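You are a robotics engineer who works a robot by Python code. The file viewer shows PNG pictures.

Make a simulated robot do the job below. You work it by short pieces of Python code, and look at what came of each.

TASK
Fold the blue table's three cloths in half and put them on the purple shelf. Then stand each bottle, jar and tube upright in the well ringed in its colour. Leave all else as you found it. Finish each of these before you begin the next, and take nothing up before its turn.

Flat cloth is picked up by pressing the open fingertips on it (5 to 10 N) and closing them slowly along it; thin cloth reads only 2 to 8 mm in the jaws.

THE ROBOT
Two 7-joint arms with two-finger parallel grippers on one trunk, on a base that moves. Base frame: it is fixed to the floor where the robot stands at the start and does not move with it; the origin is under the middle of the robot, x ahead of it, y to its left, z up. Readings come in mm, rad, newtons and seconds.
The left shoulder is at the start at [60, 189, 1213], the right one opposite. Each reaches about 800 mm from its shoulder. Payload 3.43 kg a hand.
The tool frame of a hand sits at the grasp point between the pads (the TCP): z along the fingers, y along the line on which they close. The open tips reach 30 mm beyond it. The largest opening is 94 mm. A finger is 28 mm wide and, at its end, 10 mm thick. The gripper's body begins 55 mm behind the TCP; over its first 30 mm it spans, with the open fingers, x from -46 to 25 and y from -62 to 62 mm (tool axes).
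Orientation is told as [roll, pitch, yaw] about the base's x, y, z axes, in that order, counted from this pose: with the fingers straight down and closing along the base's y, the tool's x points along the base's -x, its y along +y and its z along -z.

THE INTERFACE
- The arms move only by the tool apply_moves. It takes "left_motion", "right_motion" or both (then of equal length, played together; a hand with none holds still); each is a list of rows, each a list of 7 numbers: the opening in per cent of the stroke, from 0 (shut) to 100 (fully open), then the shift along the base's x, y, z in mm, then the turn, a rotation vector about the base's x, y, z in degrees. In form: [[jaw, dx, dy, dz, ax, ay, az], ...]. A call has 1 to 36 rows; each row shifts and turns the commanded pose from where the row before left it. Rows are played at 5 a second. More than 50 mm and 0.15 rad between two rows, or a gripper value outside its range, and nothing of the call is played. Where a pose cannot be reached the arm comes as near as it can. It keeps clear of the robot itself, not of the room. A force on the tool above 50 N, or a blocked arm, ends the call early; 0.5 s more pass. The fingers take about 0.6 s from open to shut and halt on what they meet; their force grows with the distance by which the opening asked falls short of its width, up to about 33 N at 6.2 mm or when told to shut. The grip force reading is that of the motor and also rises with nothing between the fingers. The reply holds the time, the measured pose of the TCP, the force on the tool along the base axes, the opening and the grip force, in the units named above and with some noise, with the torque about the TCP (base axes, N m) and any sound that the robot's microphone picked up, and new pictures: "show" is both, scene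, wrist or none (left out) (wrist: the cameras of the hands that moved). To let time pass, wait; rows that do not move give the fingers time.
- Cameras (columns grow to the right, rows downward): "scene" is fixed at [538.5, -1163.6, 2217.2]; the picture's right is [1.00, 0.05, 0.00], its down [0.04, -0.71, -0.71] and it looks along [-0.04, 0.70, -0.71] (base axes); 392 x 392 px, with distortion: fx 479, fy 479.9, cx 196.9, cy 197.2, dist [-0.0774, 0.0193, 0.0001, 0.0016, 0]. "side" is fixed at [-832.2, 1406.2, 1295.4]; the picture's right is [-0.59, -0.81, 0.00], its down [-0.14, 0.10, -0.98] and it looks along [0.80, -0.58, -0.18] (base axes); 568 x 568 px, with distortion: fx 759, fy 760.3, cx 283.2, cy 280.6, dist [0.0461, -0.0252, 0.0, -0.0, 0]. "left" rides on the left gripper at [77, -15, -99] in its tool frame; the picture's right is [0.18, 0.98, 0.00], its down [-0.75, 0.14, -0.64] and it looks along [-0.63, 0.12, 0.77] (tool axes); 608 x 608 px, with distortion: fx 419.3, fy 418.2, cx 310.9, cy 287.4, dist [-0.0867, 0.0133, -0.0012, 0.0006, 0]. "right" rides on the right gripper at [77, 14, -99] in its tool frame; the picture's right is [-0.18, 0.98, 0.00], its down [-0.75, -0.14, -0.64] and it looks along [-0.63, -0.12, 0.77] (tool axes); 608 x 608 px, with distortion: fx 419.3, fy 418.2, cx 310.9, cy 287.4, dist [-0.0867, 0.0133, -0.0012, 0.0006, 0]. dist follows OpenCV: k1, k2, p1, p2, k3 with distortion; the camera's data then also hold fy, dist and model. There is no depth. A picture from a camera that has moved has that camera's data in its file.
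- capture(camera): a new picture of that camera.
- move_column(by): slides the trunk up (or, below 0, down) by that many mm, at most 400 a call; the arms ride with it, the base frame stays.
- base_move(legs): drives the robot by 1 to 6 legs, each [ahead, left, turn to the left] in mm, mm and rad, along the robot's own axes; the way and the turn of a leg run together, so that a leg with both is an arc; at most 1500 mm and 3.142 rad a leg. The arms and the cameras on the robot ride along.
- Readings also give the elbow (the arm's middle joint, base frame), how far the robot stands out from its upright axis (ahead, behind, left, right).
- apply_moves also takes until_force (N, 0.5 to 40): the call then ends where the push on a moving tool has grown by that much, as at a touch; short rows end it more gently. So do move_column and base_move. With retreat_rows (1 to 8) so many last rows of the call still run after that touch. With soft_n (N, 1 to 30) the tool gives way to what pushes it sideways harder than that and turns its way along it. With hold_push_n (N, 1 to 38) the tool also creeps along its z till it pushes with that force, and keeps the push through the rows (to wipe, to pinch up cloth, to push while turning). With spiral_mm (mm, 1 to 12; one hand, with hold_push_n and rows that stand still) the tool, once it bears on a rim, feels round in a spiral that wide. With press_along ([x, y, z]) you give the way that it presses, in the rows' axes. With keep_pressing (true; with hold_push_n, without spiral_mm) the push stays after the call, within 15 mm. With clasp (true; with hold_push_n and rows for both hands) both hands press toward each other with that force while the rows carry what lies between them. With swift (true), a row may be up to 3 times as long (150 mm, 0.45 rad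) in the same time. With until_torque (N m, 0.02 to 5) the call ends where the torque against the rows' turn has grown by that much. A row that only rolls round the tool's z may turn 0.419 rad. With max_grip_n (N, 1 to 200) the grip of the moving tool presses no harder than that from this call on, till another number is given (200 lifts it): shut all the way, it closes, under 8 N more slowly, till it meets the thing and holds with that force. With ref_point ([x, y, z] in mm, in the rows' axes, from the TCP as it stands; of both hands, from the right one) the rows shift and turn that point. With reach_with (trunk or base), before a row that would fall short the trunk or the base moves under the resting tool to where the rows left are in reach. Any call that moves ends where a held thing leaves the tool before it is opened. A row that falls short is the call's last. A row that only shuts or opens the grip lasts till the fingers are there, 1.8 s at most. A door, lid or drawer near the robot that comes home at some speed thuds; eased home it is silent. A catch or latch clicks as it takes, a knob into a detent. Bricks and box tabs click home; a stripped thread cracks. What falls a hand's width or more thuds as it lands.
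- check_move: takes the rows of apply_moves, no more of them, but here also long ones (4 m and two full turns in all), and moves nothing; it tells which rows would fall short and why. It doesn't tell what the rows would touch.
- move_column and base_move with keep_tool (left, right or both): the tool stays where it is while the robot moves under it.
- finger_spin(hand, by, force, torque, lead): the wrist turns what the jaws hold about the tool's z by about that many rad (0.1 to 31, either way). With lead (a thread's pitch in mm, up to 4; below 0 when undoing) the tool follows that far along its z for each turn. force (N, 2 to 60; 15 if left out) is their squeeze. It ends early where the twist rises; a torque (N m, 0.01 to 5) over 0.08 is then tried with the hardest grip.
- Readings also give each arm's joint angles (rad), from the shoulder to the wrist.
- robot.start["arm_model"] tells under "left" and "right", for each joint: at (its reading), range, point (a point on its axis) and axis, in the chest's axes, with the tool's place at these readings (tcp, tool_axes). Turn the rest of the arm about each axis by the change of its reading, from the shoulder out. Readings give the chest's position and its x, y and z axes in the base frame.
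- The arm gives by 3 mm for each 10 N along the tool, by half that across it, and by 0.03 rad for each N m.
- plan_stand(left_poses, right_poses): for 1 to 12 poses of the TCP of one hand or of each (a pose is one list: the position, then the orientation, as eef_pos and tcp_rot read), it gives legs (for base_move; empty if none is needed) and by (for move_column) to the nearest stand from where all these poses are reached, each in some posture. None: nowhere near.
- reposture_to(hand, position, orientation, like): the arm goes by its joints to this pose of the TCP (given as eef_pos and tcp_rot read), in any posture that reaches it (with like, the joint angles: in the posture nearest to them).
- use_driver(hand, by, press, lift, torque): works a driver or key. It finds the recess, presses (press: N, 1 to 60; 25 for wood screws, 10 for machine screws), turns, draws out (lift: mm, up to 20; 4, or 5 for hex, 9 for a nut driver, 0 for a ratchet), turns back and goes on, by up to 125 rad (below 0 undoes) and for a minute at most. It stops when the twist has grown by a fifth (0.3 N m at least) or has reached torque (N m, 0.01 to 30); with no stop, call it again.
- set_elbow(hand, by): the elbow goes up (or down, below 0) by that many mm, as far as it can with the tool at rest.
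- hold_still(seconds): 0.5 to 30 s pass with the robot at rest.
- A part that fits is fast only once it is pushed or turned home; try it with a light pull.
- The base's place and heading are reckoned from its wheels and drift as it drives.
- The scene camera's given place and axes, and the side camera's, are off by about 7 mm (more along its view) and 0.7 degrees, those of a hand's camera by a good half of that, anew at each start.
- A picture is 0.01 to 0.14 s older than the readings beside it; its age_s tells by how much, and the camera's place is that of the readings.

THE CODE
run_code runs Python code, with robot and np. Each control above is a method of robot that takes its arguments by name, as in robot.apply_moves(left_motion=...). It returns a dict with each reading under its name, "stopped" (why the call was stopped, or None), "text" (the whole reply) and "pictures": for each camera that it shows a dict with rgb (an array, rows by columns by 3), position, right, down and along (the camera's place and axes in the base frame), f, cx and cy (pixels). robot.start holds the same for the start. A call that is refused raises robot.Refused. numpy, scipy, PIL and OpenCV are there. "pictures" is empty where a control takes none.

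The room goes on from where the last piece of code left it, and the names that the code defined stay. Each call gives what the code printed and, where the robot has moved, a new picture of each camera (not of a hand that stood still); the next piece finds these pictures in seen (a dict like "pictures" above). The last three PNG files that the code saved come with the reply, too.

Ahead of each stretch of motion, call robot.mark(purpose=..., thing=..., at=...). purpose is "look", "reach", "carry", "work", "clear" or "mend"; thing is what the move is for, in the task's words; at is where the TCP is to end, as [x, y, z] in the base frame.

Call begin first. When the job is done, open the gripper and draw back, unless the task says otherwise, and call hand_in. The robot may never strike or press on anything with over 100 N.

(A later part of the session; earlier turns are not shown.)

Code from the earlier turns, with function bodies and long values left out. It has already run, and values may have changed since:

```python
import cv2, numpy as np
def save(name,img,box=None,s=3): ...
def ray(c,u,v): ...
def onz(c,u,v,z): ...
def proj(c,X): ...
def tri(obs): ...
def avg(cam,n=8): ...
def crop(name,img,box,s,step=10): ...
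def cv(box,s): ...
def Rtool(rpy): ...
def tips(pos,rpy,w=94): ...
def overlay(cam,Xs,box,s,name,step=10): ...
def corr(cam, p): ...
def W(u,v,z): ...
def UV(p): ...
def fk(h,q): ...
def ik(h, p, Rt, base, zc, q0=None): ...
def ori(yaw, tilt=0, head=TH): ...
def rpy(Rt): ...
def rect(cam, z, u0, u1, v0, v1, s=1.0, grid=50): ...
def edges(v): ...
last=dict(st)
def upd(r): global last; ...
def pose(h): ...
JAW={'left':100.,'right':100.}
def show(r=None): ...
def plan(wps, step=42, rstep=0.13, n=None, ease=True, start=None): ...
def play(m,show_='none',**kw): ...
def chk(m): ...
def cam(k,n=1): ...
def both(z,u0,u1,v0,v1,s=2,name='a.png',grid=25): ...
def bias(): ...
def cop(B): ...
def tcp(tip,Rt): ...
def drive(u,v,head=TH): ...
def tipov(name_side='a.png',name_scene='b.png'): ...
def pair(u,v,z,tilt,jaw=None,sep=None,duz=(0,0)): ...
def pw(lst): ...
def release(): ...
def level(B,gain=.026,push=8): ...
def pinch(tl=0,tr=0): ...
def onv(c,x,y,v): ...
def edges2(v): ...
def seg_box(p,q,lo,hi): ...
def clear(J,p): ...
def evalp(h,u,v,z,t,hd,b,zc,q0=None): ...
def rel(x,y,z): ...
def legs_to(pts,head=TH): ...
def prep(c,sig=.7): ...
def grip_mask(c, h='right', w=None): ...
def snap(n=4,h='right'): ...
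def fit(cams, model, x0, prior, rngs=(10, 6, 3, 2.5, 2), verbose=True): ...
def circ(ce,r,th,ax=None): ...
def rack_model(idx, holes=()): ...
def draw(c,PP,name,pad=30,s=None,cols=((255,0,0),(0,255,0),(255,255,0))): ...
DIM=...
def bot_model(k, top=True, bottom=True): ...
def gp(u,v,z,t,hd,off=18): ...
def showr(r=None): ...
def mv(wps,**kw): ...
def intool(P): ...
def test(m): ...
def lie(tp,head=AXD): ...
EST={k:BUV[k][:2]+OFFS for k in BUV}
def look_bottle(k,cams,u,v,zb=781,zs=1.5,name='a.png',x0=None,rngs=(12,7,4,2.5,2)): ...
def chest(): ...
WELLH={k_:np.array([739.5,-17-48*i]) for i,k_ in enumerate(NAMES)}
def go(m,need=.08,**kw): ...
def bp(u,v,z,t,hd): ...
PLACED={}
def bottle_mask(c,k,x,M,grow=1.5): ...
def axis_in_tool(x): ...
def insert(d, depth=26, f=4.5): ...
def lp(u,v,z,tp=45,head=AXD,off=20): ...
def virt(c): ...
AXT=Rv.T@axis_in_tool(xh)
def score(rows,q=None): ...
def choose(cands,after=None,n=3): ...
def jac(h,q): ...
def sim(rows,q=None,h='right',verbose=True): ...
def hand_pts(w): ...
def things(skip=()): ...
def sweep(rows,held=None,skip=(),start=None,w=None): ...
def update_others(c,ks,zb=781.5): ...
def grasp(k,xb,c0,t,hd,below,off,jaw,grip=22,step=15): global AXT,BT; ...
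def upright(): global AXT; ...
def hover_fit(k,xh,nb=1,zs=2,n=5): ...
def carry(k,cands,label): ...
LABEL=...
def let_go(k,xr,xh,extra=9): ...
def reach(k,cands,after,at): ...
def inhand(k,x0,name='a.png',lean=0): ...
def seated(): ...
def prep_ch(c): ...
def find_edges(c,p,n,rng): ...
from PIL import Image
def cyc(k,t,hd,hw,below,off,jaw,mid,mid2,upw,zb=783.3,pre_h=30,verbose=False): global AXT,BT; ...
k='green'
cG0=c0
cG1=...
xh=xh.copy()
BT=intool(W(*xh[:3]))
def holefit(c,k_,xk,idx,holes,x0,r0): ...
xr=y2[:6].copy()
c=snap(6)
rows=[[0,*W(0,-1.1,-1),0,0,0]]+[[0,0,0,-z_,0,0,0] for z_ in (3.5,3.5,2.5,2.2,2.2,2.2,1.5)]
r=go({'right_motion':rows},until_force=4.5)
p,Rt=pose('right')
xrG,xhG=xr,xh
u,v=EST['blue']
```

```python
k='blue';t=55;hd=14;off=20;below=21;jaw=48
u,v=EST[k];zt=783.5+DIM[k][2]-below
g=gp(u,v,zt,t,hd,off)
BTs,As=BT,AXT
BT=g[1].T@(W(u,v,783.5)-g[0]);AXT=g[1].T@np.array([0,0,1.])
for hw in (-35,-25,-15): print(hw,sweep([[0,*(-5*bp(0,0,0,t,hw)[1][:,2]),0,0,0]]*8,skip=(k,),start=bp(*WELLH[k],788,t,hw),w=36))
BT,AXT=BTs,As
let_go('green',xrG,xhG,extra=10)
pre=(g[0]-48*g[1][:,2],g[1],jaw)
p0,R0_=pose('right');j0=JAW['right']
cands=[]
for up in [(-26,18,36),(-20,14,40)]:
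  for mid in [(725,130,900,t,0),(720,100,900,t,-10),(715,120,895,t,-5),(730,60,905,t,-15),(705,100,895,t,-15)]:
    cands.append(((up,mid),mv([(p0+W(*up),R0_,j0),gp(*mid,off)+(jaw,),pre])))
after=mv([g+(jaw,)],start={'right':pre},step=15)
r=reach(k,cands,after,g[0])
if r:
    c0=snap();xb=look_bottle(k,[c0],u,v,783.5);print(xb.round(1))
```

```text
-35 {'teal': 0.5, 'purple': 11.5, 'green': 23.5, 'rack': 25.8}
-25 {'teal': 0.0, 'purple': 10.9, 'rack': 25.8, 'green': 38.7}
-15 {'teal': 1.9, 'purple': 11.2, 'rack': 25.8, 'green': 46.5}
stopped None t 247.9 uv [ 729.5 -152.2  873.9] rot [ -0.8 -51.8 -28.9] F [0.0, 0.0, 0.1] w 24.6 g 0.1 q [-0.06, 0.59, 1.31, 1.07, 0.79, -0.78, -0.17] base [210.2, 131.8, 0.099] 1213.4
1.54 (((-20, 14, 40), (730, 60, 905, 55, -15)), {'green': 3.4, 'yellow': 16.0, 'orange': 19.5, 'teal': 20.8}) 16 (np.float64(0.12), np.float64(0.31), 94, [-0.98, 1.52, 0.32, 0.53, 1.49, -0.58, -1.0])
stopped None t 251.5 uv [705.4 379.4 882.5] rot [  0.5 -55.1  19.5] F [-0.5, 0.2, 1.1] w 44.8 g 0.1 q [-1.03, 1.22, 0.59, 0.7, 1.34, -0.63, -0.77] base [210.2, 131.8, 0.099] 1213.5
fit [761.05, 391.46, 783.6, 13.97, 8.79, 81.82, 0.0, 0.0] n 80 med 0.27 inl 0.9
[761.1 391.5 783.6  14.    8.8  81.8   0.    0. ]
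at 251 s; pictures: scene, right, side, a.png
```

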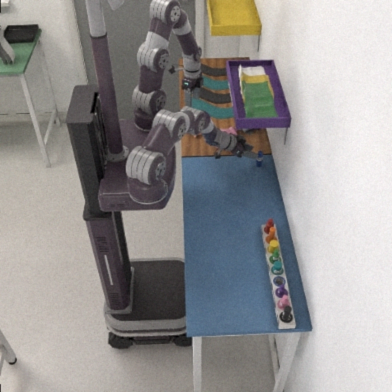

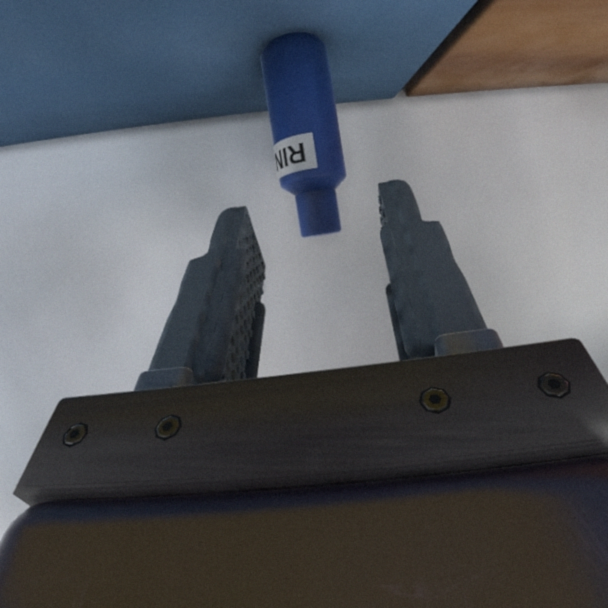

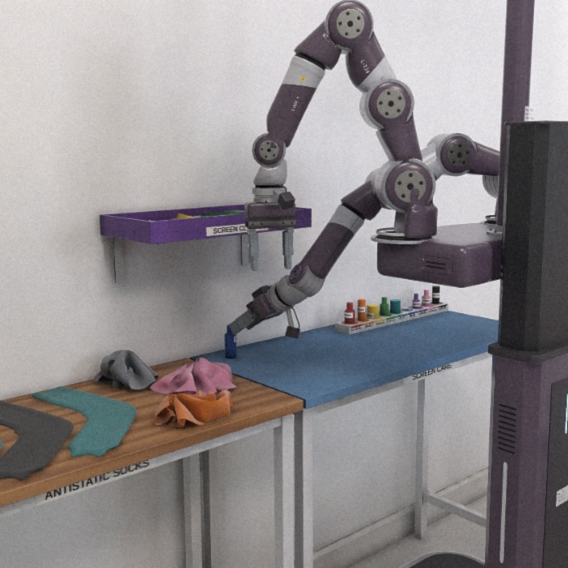

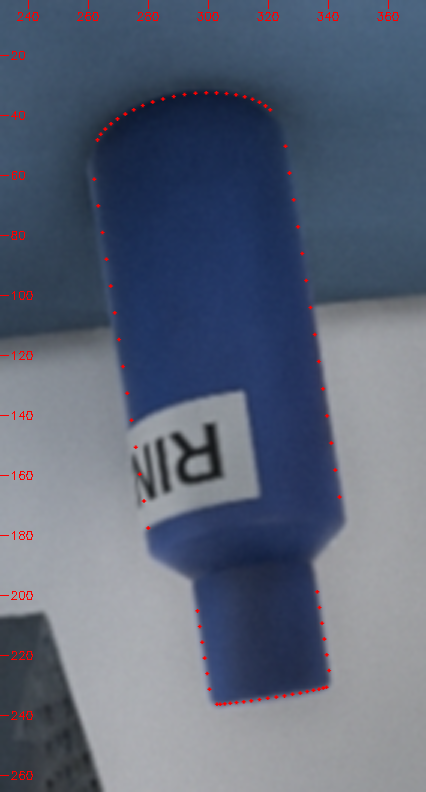

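```python
cB0=c0;below=20
u,v=xb[:2];EST[k]=xb[:2].copy();zt=xb[2]+xb[5]-below;g=gp(u,v,zt,t,hd,off)
m=mv([g+(jaw,)],step=18);sw=sweep(m['right_motion']);print(sw,score(m['right_motion']))
assert min(sw.values())>3
r=go(m)
if r:
    c1=snap();x=look_bottle(k,[c0,c1],0,0,x0=xb,zs=3,rngs=(6,4,2.5,2),name='b.png')
    e=intool(W(x[0],x[1],x[2]+x[5]-below));print('axis in tool',e)
    if abs(e[1])<2.5 and abs(e[0])<4:
        p,Rt=pose('right')
        if abs(e[1])>.8: play({'right_motion':[[jaw,*(Rt[:,1]*e[1]),0,0,0]]})
        play({'right_motion':[[0,0,0,0,0,0,0]]},max_grip_n=22);showr()
        xh,c2=inhand(k,x,lean=1);BT=intool(W(*xh[:3]));AXT=c2['tcp'][1].T@axis_in_tool(xh);print('bottom in tool',BT)
```

```text
{'blue': 7.9, 'wall': 39.3, 'table': 47.2, 'shelf': 105.0} (np.float64(1.0746318365357195), (np.float64(0.08), np.float64(0.52), 91, [-0.97, 1.51, 0.33, 0.56, 1.46, -0.57, -0.97]))
stopped None t 253.2 uv [745.5 387.7 856.3] rot [  0.4 -55.   19.5] F [-0.5, 0.1, 1.1] w 44.8 g 0.1 q [-0.97, 1.51, 0.32, 0.56, 1.46, -0.57, -0.97] base [210.2, 131.8, 0.099] 1213.5
fit [749.38, 389.49, 789.25, 13.13, 8.17, 76.79, 0.0, 0.0] n 160 med 0.49 inl 0.73
axis in tool [6.01 0.71 9.31]
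at 253 s; pictures: scene, right, side, b.png
```

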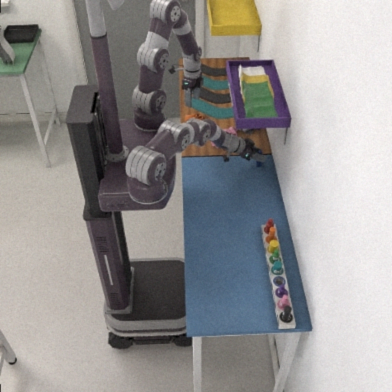

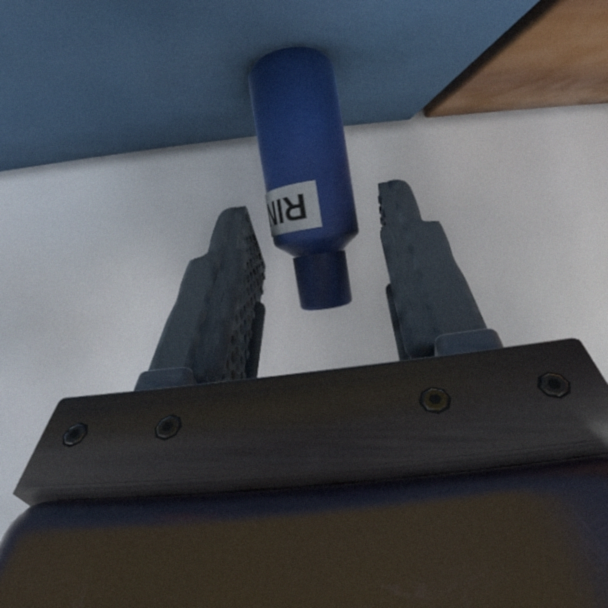

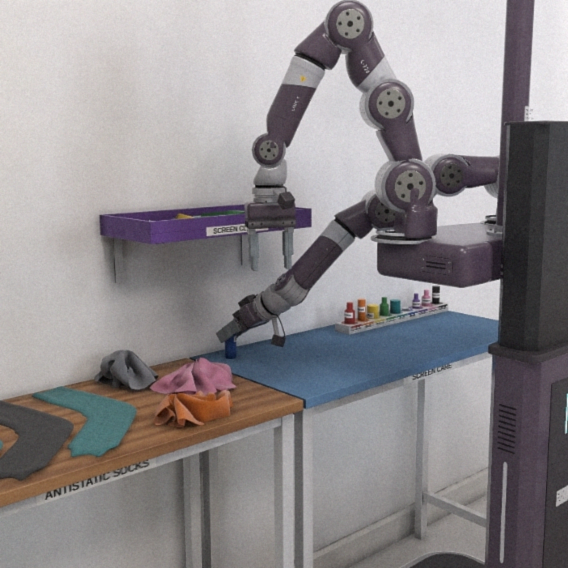

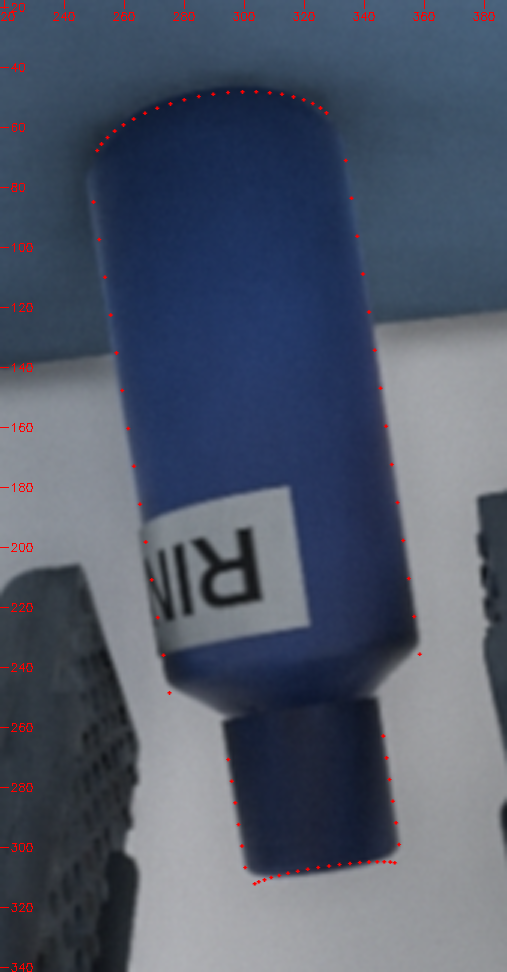

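```python
def bot_model(k,top=True,bottom=True):
    def m(x,c):
        b=W(*x[:3]);ax=W(np.tan(np.radians(x[6])),np.tan(np.radians(x[7])),1);ax/=np.linalg.norm(ax)
        r,rc,H=x[3:6];sh_=DIM[k][3];P,T=[],[]
        d=c['position']-b;hc=d@ax;d=d-ax*hc;Dn=np.linalg.norm(d);a0=np.arctan2(d[1],d[0])
        for rr,zs in((r,np.linspace(4,sh_-3,14)),(rc,np.linspace(H-14,H-2.5,6))):
            for sg in(1,-1):
                th=np.array([a0+sg*np.arccos(min(rr/Dn,.99))])
                for z in zs:
                    p,_=circ(b+ax*z,rr,th,ax);P.append(p);T.append(p+.2*ax)
        if bottom:
            p,t=circ(b+ax*.6,r-.5,a0+np.linspace(-1.15,1.15,22),ax);P.append(p);T.append(t)
        if top:
            p,t=circ(b+ax*(H-.1),rc-.5,a0+(np.pi if hc>H else 0)+np.linspace(-1.1,1.1,18),ax);P.append(p);T.append(t)
        return np.vstack(P),np.vstack(T)
    return m
x1=look_bottle(k,[c1],0,0,x0=xb,zs=0,rngs=(8,5,3,2),name='a.png')
x2=look_bottle(k,[c0,c1],0,0,x0=x1,zs=3,rngs=(4,3,2.5,2),name='b.png')
x3=fit([cG0,cG1,c0,c1],bot_model(k),x1,[10,10,3,1.5,1.5,3,0,0],rngs=(5,4,3,2))
for x_ in (x1,x2,x3): print(intool(W(x_[0],x_[1],x_[2]+x_[5]-below)))
```

```text
fit [761.34, 391.31, 783.6, 14.41, 8.89, 82.28, 0.0, 0.0] n 80 med 0.22 inl 0.74
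fit [757.77, 390.79, 785.3, 14.04, 8.66, 80.13, 0.0, 0.0] n 160 med 0.24 inl 0.81
fit [759.24, 391.02, 784.51, 14.09, 8.79, 80.74, 0.0, 0.0] n 296 med 0.57 inl 0.71
[-0.78 -0.42 19.27]
[ 1.65 -0.06 16.59]
[ 0.95 -0.19 17.91]
at 253 s; pictures: a.png, b.png
```

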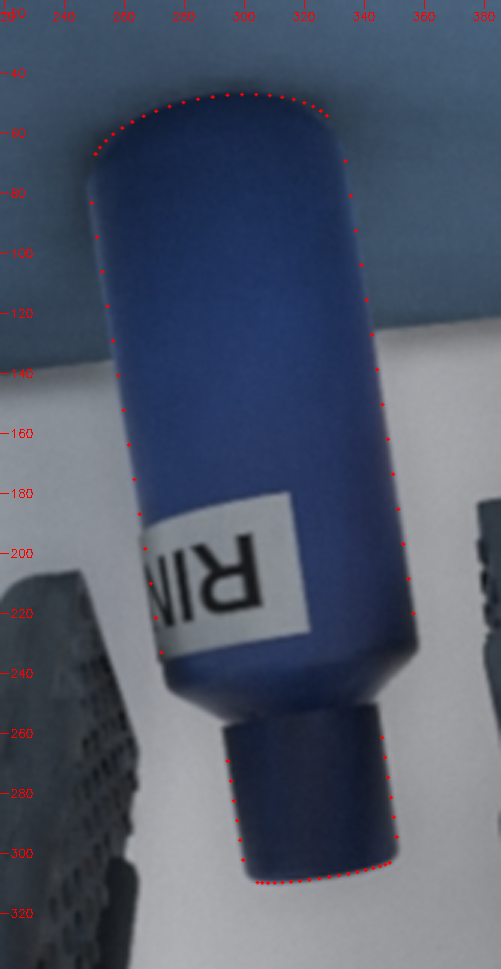

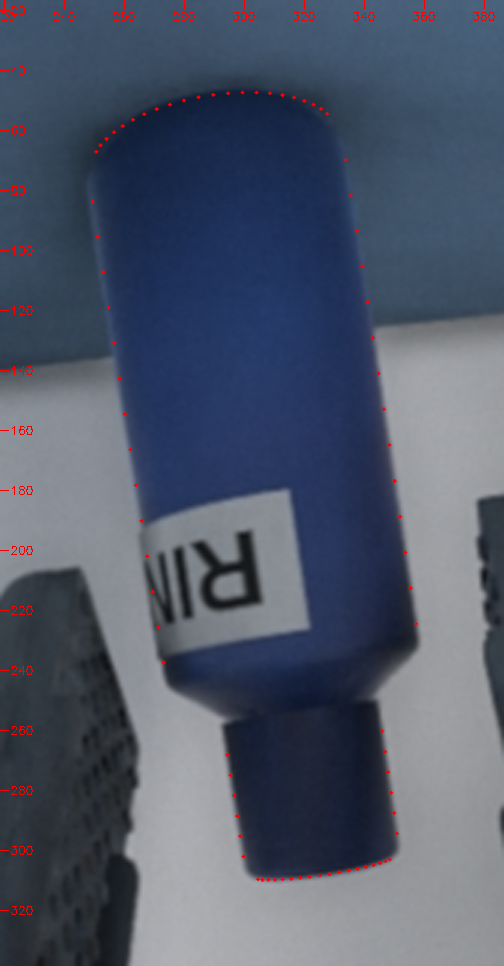

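```python
play({'right_motion':[[0,0,0,0,0,0,0]]},max_grip_n=22);showr()
x=look_bottle(k,[c1],0,0,x0=np.r_[x3[:2],784.5,x3[3:]],zs=0,rngs=(4,3,2),name='b.png')
xh,c2=inhand(k,x,lean=1);BT=intool(W(*xh[:3]));AXT=c2['tcp'][1].T@axis_in_tool(xh);print('bottom in tool',BT,xh.round(2))
wu,wv=739.3,-258.4
for hw in (-45,-35,-25,-15,-5): print(hw,sweep([[0,0,0,5,0,0,0]]*6,skip=(k,),start=bp(wu,wv,788,t,hw),w=27),sweep([[0,0,0,5,0,0,0]]*6,skip=(k,),start=bp(wu,wv,788,t,hw),w=33))
```

```text
stopped None t 254.3 uv [745.5 387.4 856.7] rot [  0.1 -54.8  19.8] F [-0.1, 0.0, 2.0] w 27.6 g 19.7 q [-0.97, 1.51, 0.32, 0.56, 1.46, -0.57, -0.98] base [210.2, 131.8, 0.099] 1213.5
fit [759.39, 391.0, 784.5, 14.24, 8.78, 81.14, 0.0, 0.0] n 80 med 0.2 inl 0.74
fit [759.36, 390.56, 784.5, 14.24, 8.78, 81.14, 0.0, 0.0] n 53 med 0.48 inl 0.85
bottom in tool [50.83 -0.46 53.22] [759.36 390.56 784.5   14.24   8.78  81.14   0.     0.  ]
-45 {'teal': 5.3, 'purple': 13.9, 'green': 13.9, 'rack': 26.9} {'teal': 5.3, 'purple': 12.5, 'green': 13.9, 'rack': 26.9}
-35 {'teal': 5.3, 'purple': 13.7, 'green': 22.1, 'rack': 26.9} {'teal': 4.3, 'purple': 11.4, 'green': 22.1, 'rack': 26.9}
-25 {'teal': 5.3, 'purple': 14.2, 'rack': 26.9, 'green': 36.6} {'teal': 2.7, 'purple': 11.4, 'rack': 26.9, 'green': 36.6}
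-15 {'teal': 5.3, 'purple': 14.1, 'rack': 26.9, 'green': 50.5} {'teal': 3.3, 'purple': 11.4, 'rack': 26.9, 'green': 48.2}
-5 {'teal': 7.5, 'purple': 13.6, 'rack': 26.9, 'table': 52.2} {'teal': 4.6, 'purple': 10.7, 'rack': 26.9, 'green': 51.3}
at 254 s; pictures: scene, right, side, b.png, a.png
```

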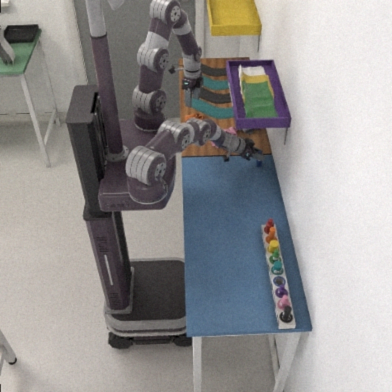

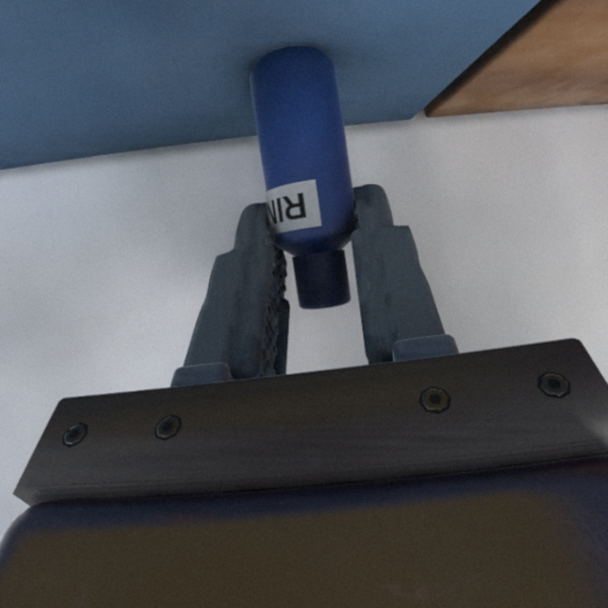

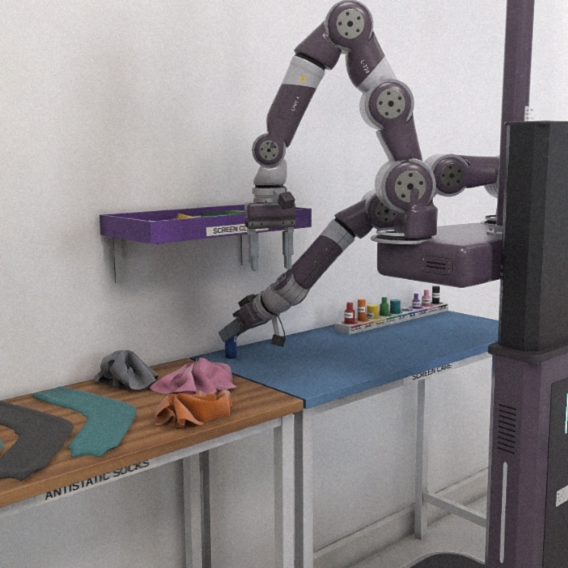

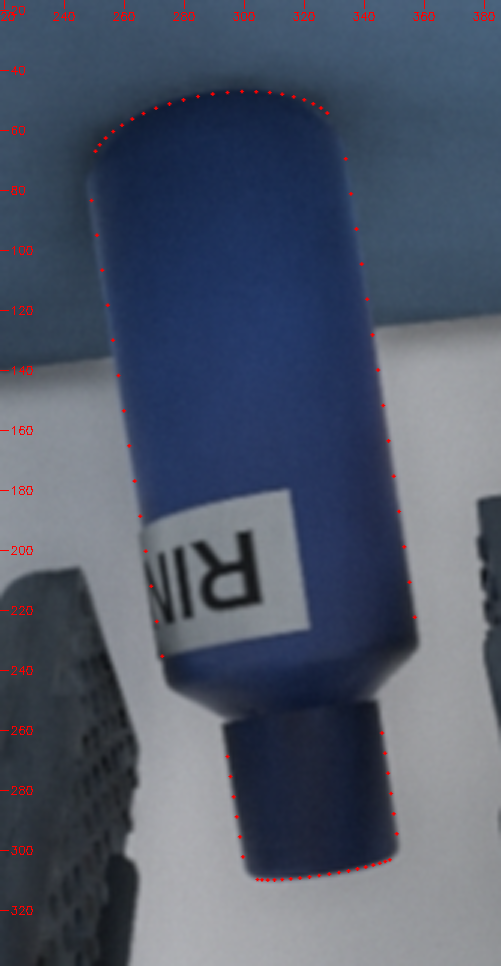

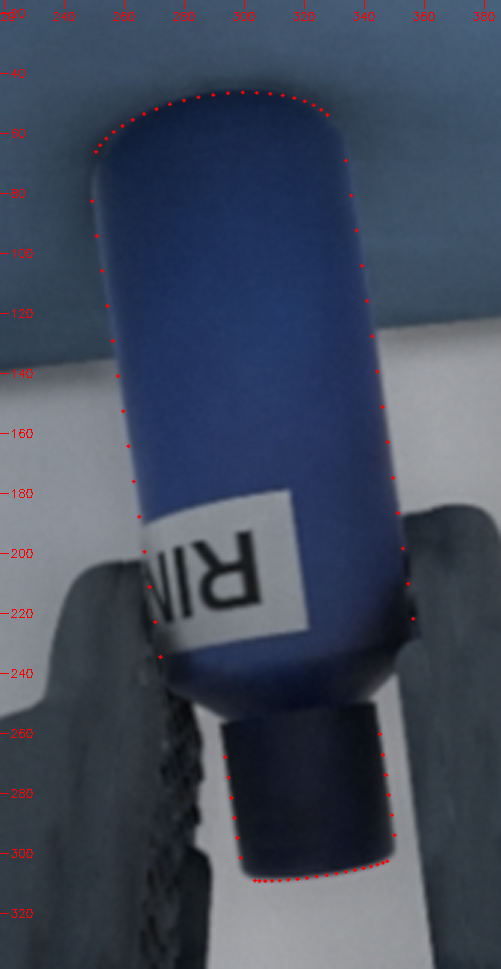

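```python
u,v=xh[:2];WELLH['blue']=np.array([wu,wv])
cands=[]
for hw in (-35,-40,-45):
  for um,hm in ((715,0),(725,-10),(715,-15),(730,5),(730,-20)):
    a=((u-8,v-14,802,t,hd),(um,110,818,t,hm),(690,-30,826,t,(hm+3*hw)/4),(690,-150,828,t,hw),(706,-240,826,t,hw))
    cands.append(((hw,um,hm),mv([bp(*w_)+(0,) for w_ in a]+[bp(wu,wv,813,t,hw)+(0,)])))
r=carry(k,cands,LABEL[k])
if r: x,xr,c=hover_fit(k,xh,nb=2,zs=4)
```

```text
1.5 ((-45, 730, -20), {'rack': 6.7, 'teal': 10.9, 'red': 18.5, 'yellow': 22.1}) 19 (np.float64(0.17), np.float64(0.31), 84, [0.16, 0.64, 1.23, 1.06, 0.73, -0.8, -0.17])
stopped None t 259.2 uv [ 729.3 -248.2  885.7] rot [ -0.3 -55.2 -39. ] F [0.0, 0.0, -0.4] w 27.6 g 19.0 q [0.16, 0.62, 1.27, 1.04, 0.74, -0.8, -0.18] base [210.2, 131.8, 0.099] 1213.1
fit [739.85, -259.07, 813.57, 14.24, 8.78, 81.14, -0.12, 0.45] n 54 med 0.43 inl 0.83
in-hand shift [ 0.65 -0.01 -0.02]
fit [739.85, -258.58, 807.26, 0.0, 22.55, 48.0] n 14 med 0.05 inl 1.0
well [ 739.85 -258.58  807.26] bottom [ 739.85 -259.07  813.57] to go [ 0.    0.49 -6.31] by stored foot [ 0.66  0.49 -6.33]
at 259 s; pictures: scene, right, side, a.png
```

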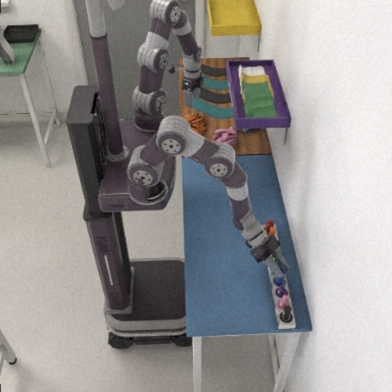

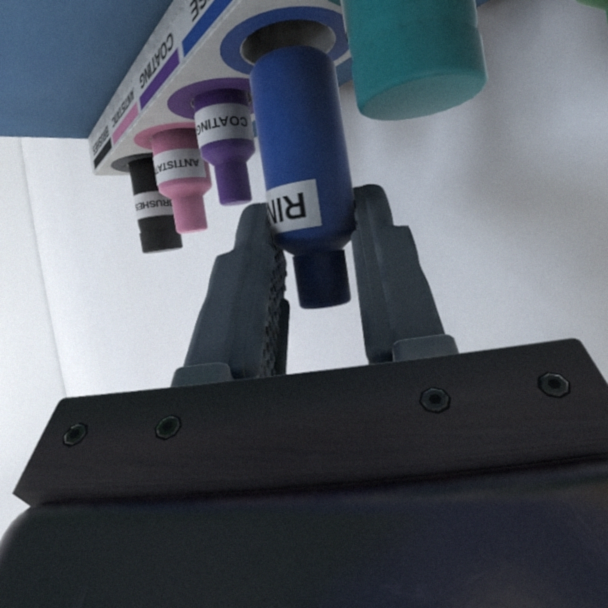

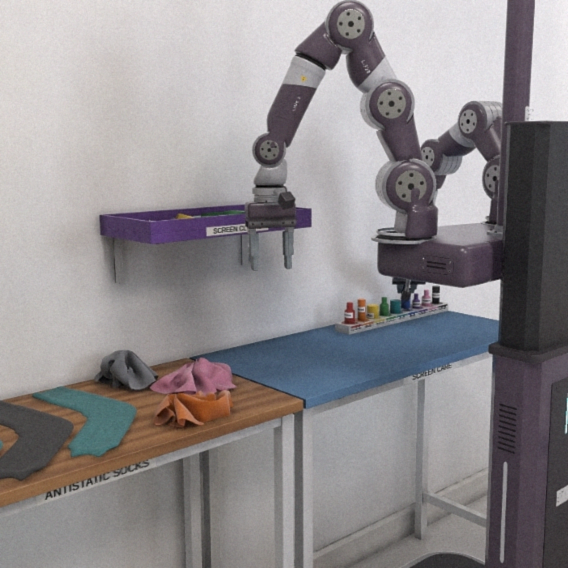

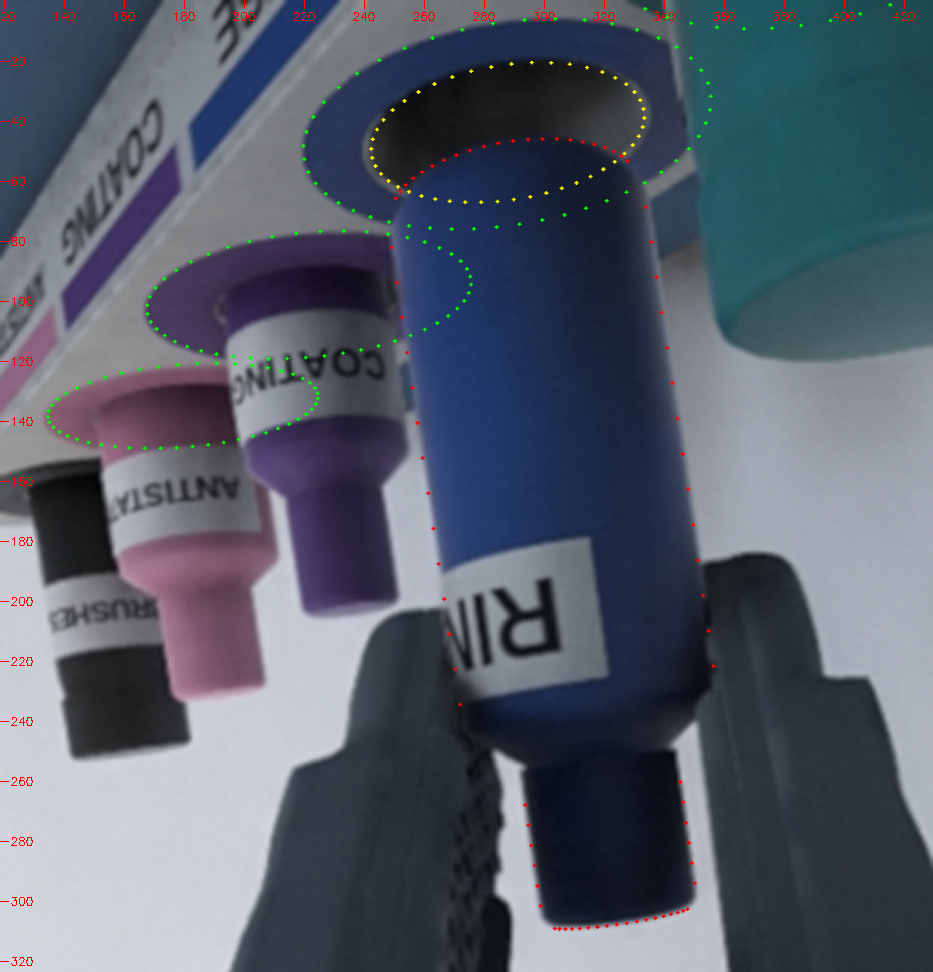

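```python
y2,cm=holefit(c,'blue',x,[5,6,7],[5],xr,[15.3])
d=(xr[:3]+y2[:3])/2-x[:3]+[0,-.3,0];print(d)
assert np.hypot(*d[:2])<2
r=insert(d,depth=22,f=4.5)
print(seated())
```

```text
fit [739.8, -258.33, 807.38, 0.0, 22.55, 48.0, 15.79] n 38 med 0.12 inl 0.97
[-0.01918994  0.3171025  -6.25061526]
stopped stopped in row 11 (right hand): the force on the tool changed by as much as was asked; the commanded pose now lies on the row's line, as far along as the tool got t 261.9 uv [ 729.8 -247.8  861.6] rot [ -0.3 -55.2 -39. ] F [0.0, 0.2, -0.1] w 27.6 g 19.4 q [0.15, 0.73, 1.25, 0.97, 0.73, -0.81, -0.16] base [210.2, 131.8, 0.099] 1213.0
bottom now [ 739.7 -258.7  789.5] M [0.0, 0.01, -0.02]
True
at 262 s; pictures: scene, right, side
```

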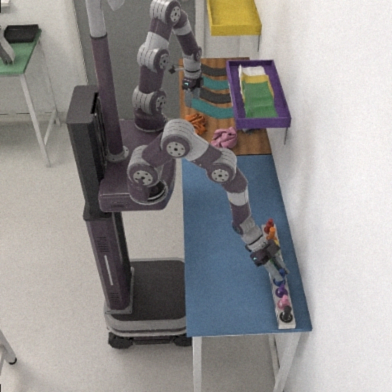

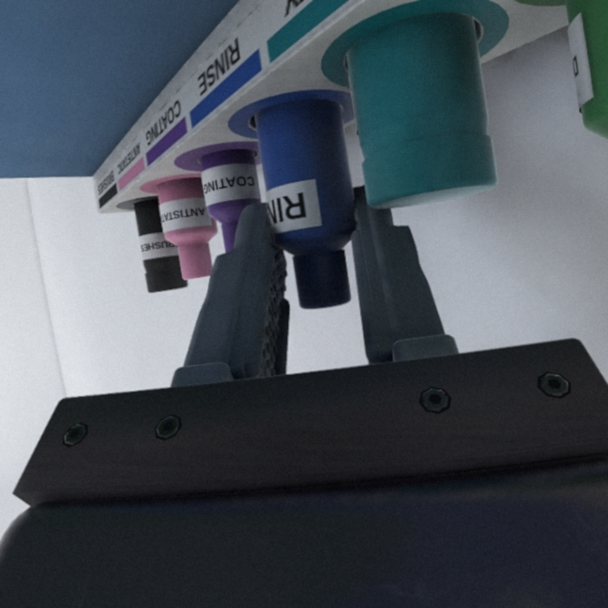

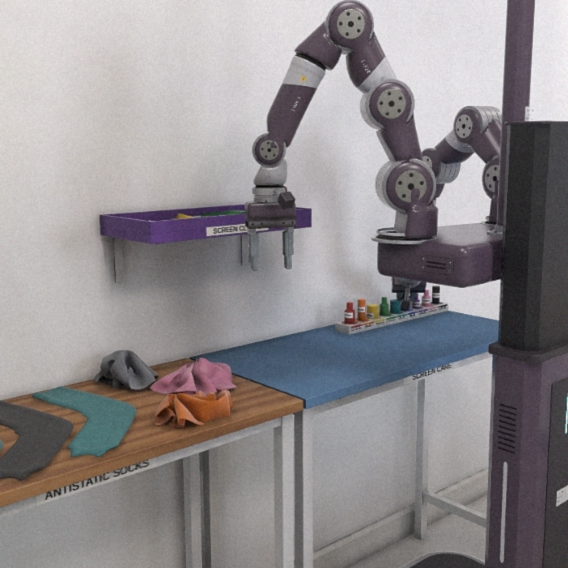

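```python
let_go(k,xr,xh,extra=9)
p0,R0_=pose('right');j0=JAW['right']
cands=[]
for end in [(600,-205,985,22,-10),(610,-205,980,25,-15),(590,-200,990,18,-10),(620,-205,990,20,-10)]:
    m=mv([(p0-30*R0_[:,2]+[0,0,22],R0_,j0),gp(*end,18)+(100,)])
    sw=sweep(m['right_motion'])
    if min(sw.values())>2: cands.append(((end,sw),m))
    else: print(end,sw)
m=choose(cands,None,4)
robot.mark(purpose='clear',thing=LABEL[k],at=(p0+np.sum(np.array(m['right_motion'])[:,1:4],0)).tolist())
r=go(m)
cF=snap(6);crop('a.png',cF['rgb'],(0,0,608,300),2,50)
```

```text
stopped None t 262.4 uv [ 729.5 -247.4  861.8] rot [ -0.4 -55.2 -39. ] F [0.2, 0.1, 0.1] w 36.8 g 0.1 q [0.15, 0.72, 1.25, 0.97, 0.73, -0.81, -0.16] base [210.2, 131.8, 0.099] 1213.1
4.06 ((600, -205, 985, 22, -10), {'blue': 2.6, 'teal': 6.3, 'purple': 16.6, 'green': 17.3}) 13 (np.float64(0.49), np.float64(0.1), 361, [0.46, 0.08, 0.8, 2.03, -0.71, -0.17, 0.44])
4.15 ((610, -205, 980, 25, -15), {'blue': 2.6, 'teal': 6.4, 'purple': 16.9, 'green': 17.7}) 11 (np.float64(0.49), np.float64(0.1), 360, [0.42, -0.08, 1.06, 1.86, -0.5, -0.15, 0.35])
5.66 ((590, -200, 990, 18, -10), {'blue': 2.6, 'teal': 6.3, 'purple': 16.8, 'green': 17.5}) 13 (np.float64(0.32), np.float64(-0.09), 360, [0.44, -0.34, 1.31, 1.67, 0.41, 0.21, -0.67])
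6.95 ((620, -205, 990, 20, -10), {'blue': 2.7, 'teal': 6.3, 'purple': 16.7, 'green': 17.4}) 13 (np.float64(0.4), np.float64(-0.19), 360, [0.42, -0.47, 1.59, 1.36, 0.27, 0.33, -0.49])
stopped None t 265.4 uv [ 593.4 -203.9 1001.5] rot [  0.3 -21.7  -4.1] F [-0.3, 0.1, 0.5] w 92.2 g 0.0 q [0.46, 0.13, 0.74, 2.06, -0.65, -0.19, 0.36] base [210.2, 131.8, 0.099] 1215.9
at 265 s; pictures: scene, right, side, a.png
```

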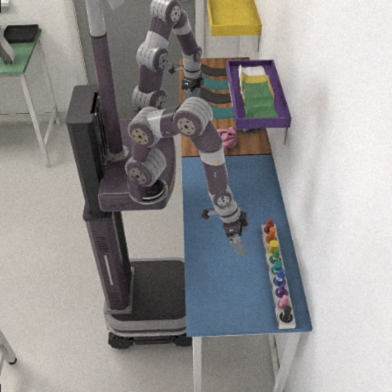

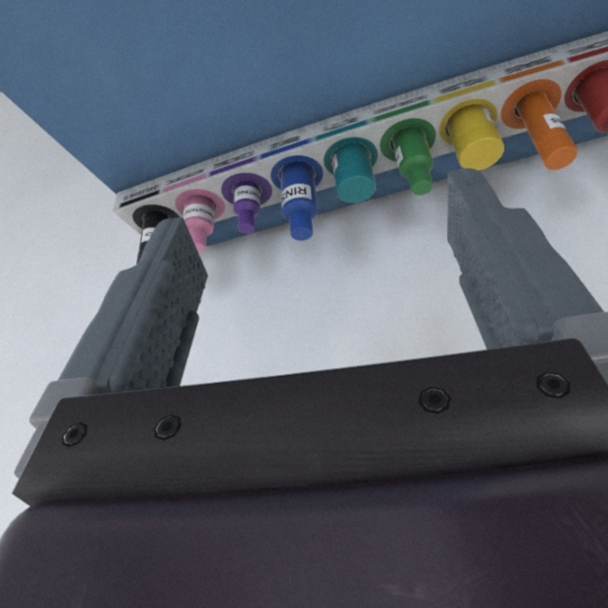

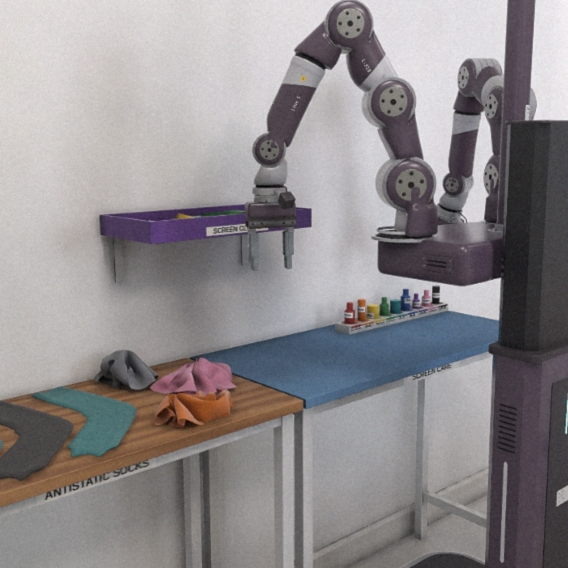

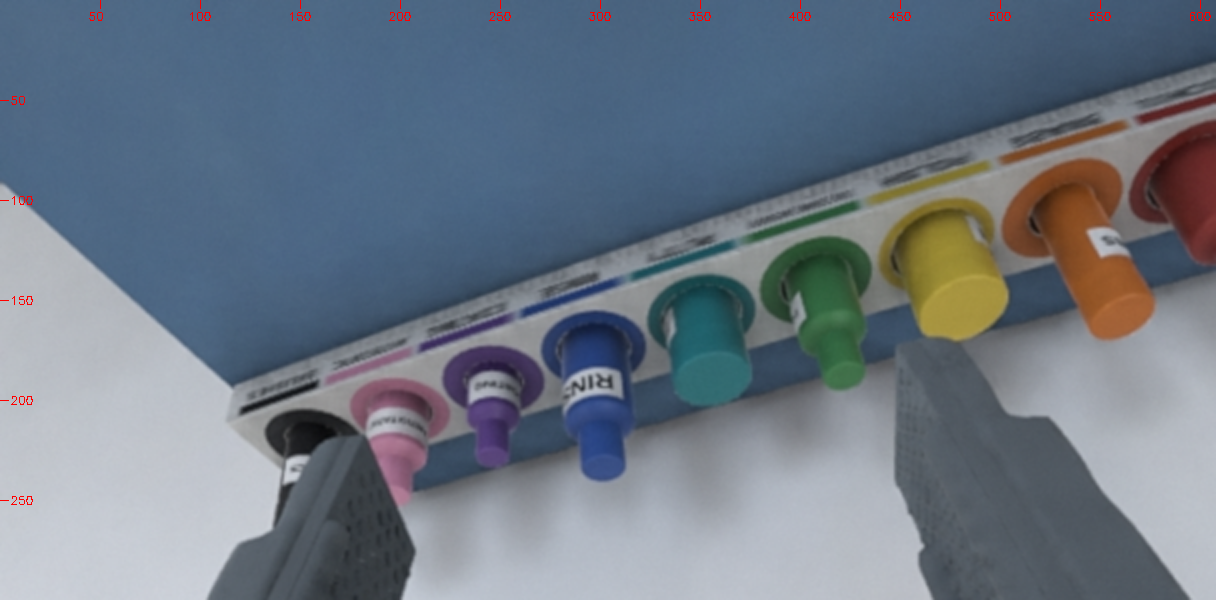

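```python
def avg(n_,N=6): return np.mean([robot.capture(camera=n_)['pictures'][n_]['rgb'].astype(float) for _ in range(N)],0).astype(np.uint8)
sc=avg('scene');sd=avg('side')
s0=robot.start['pictures']['scene']['rgb'];d0=robot.start['pictures']['side']['rgb']
up=lambda im,s:cv2.resize(im,None,fx=s,fy=s,interpolation=cv2.INTER_CUBIC)
Image.fromarray(np.hstack([up(s0[0:345,170:320],3),up(sc[0:345,170:320],3)])).save('a.png')
Image.fromarray(np.vstack([up(d0[190:490,0:510],2),up(sd[190:490,0:510],2)])).save('b.png')
Image.fromarray(up(sc[50:140,215:300],9)).save('c.png')
print(last['left_gripper_width'],last['right_gripper_width'])
```

```text
56.8 92.2
at 265 s; pictures: a.png, b.png, c.png
```

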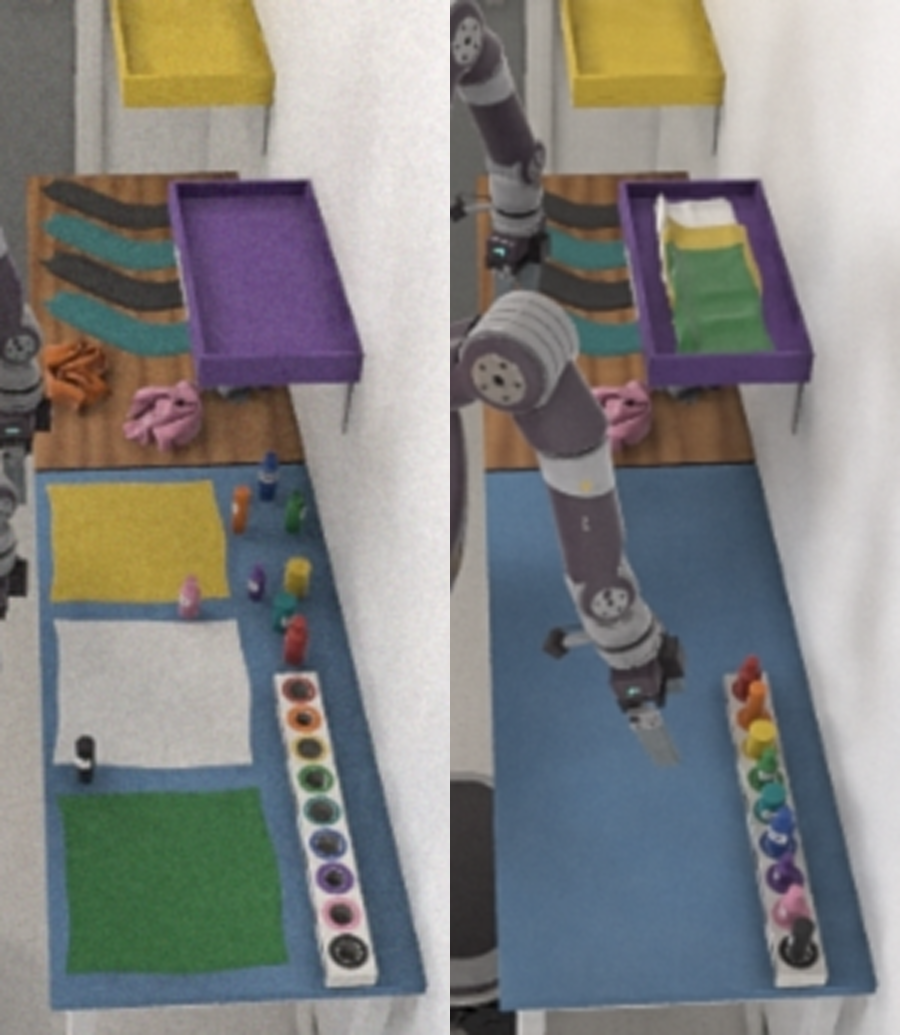

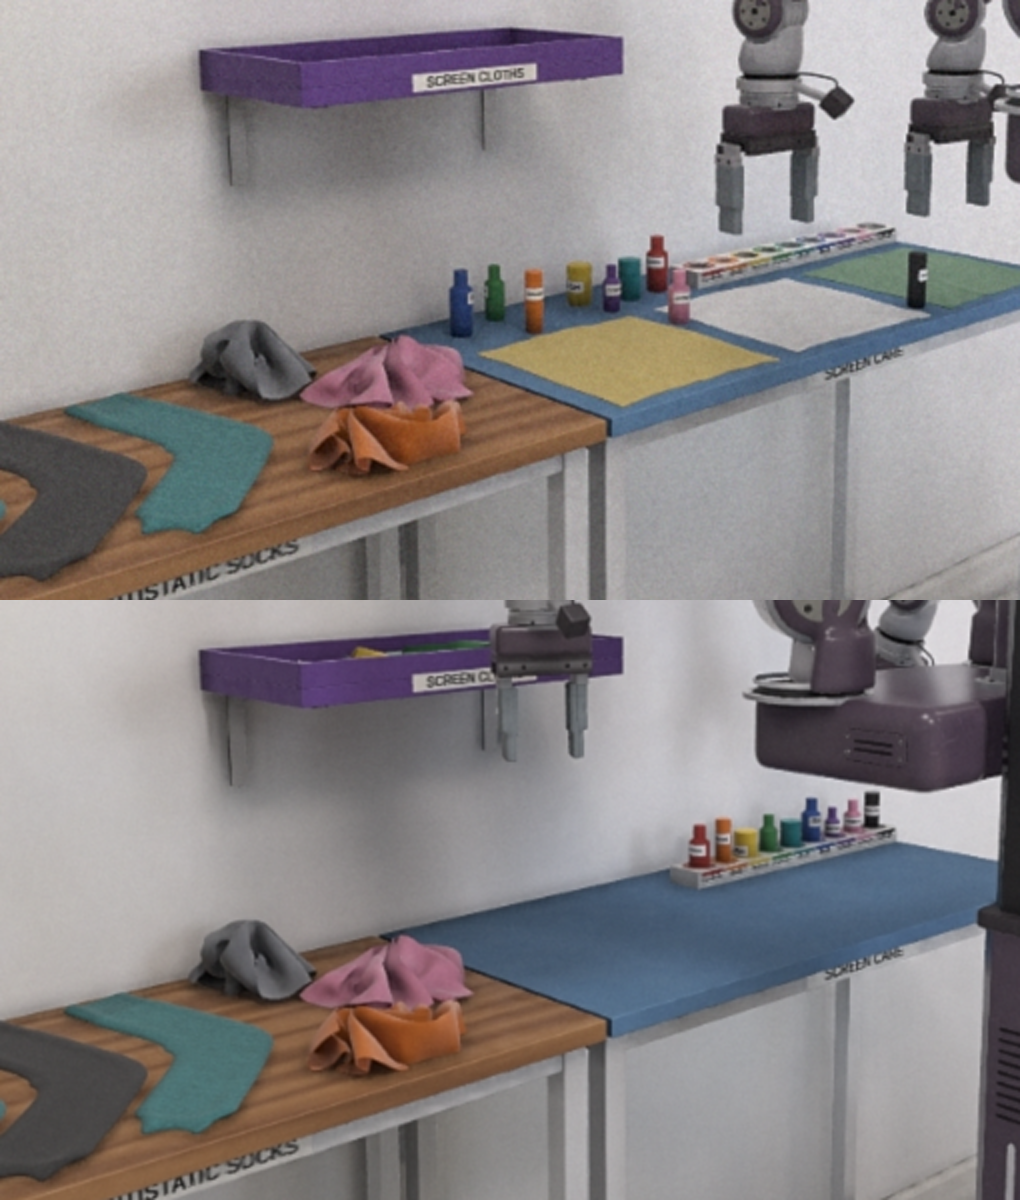

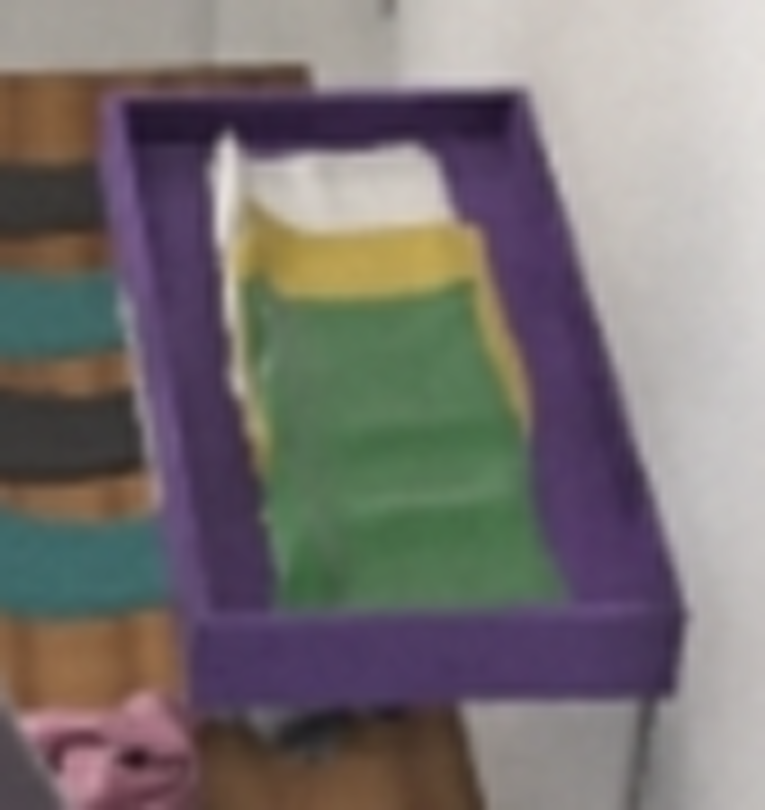

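Request:
hand_in()

```text
Handed in.
```

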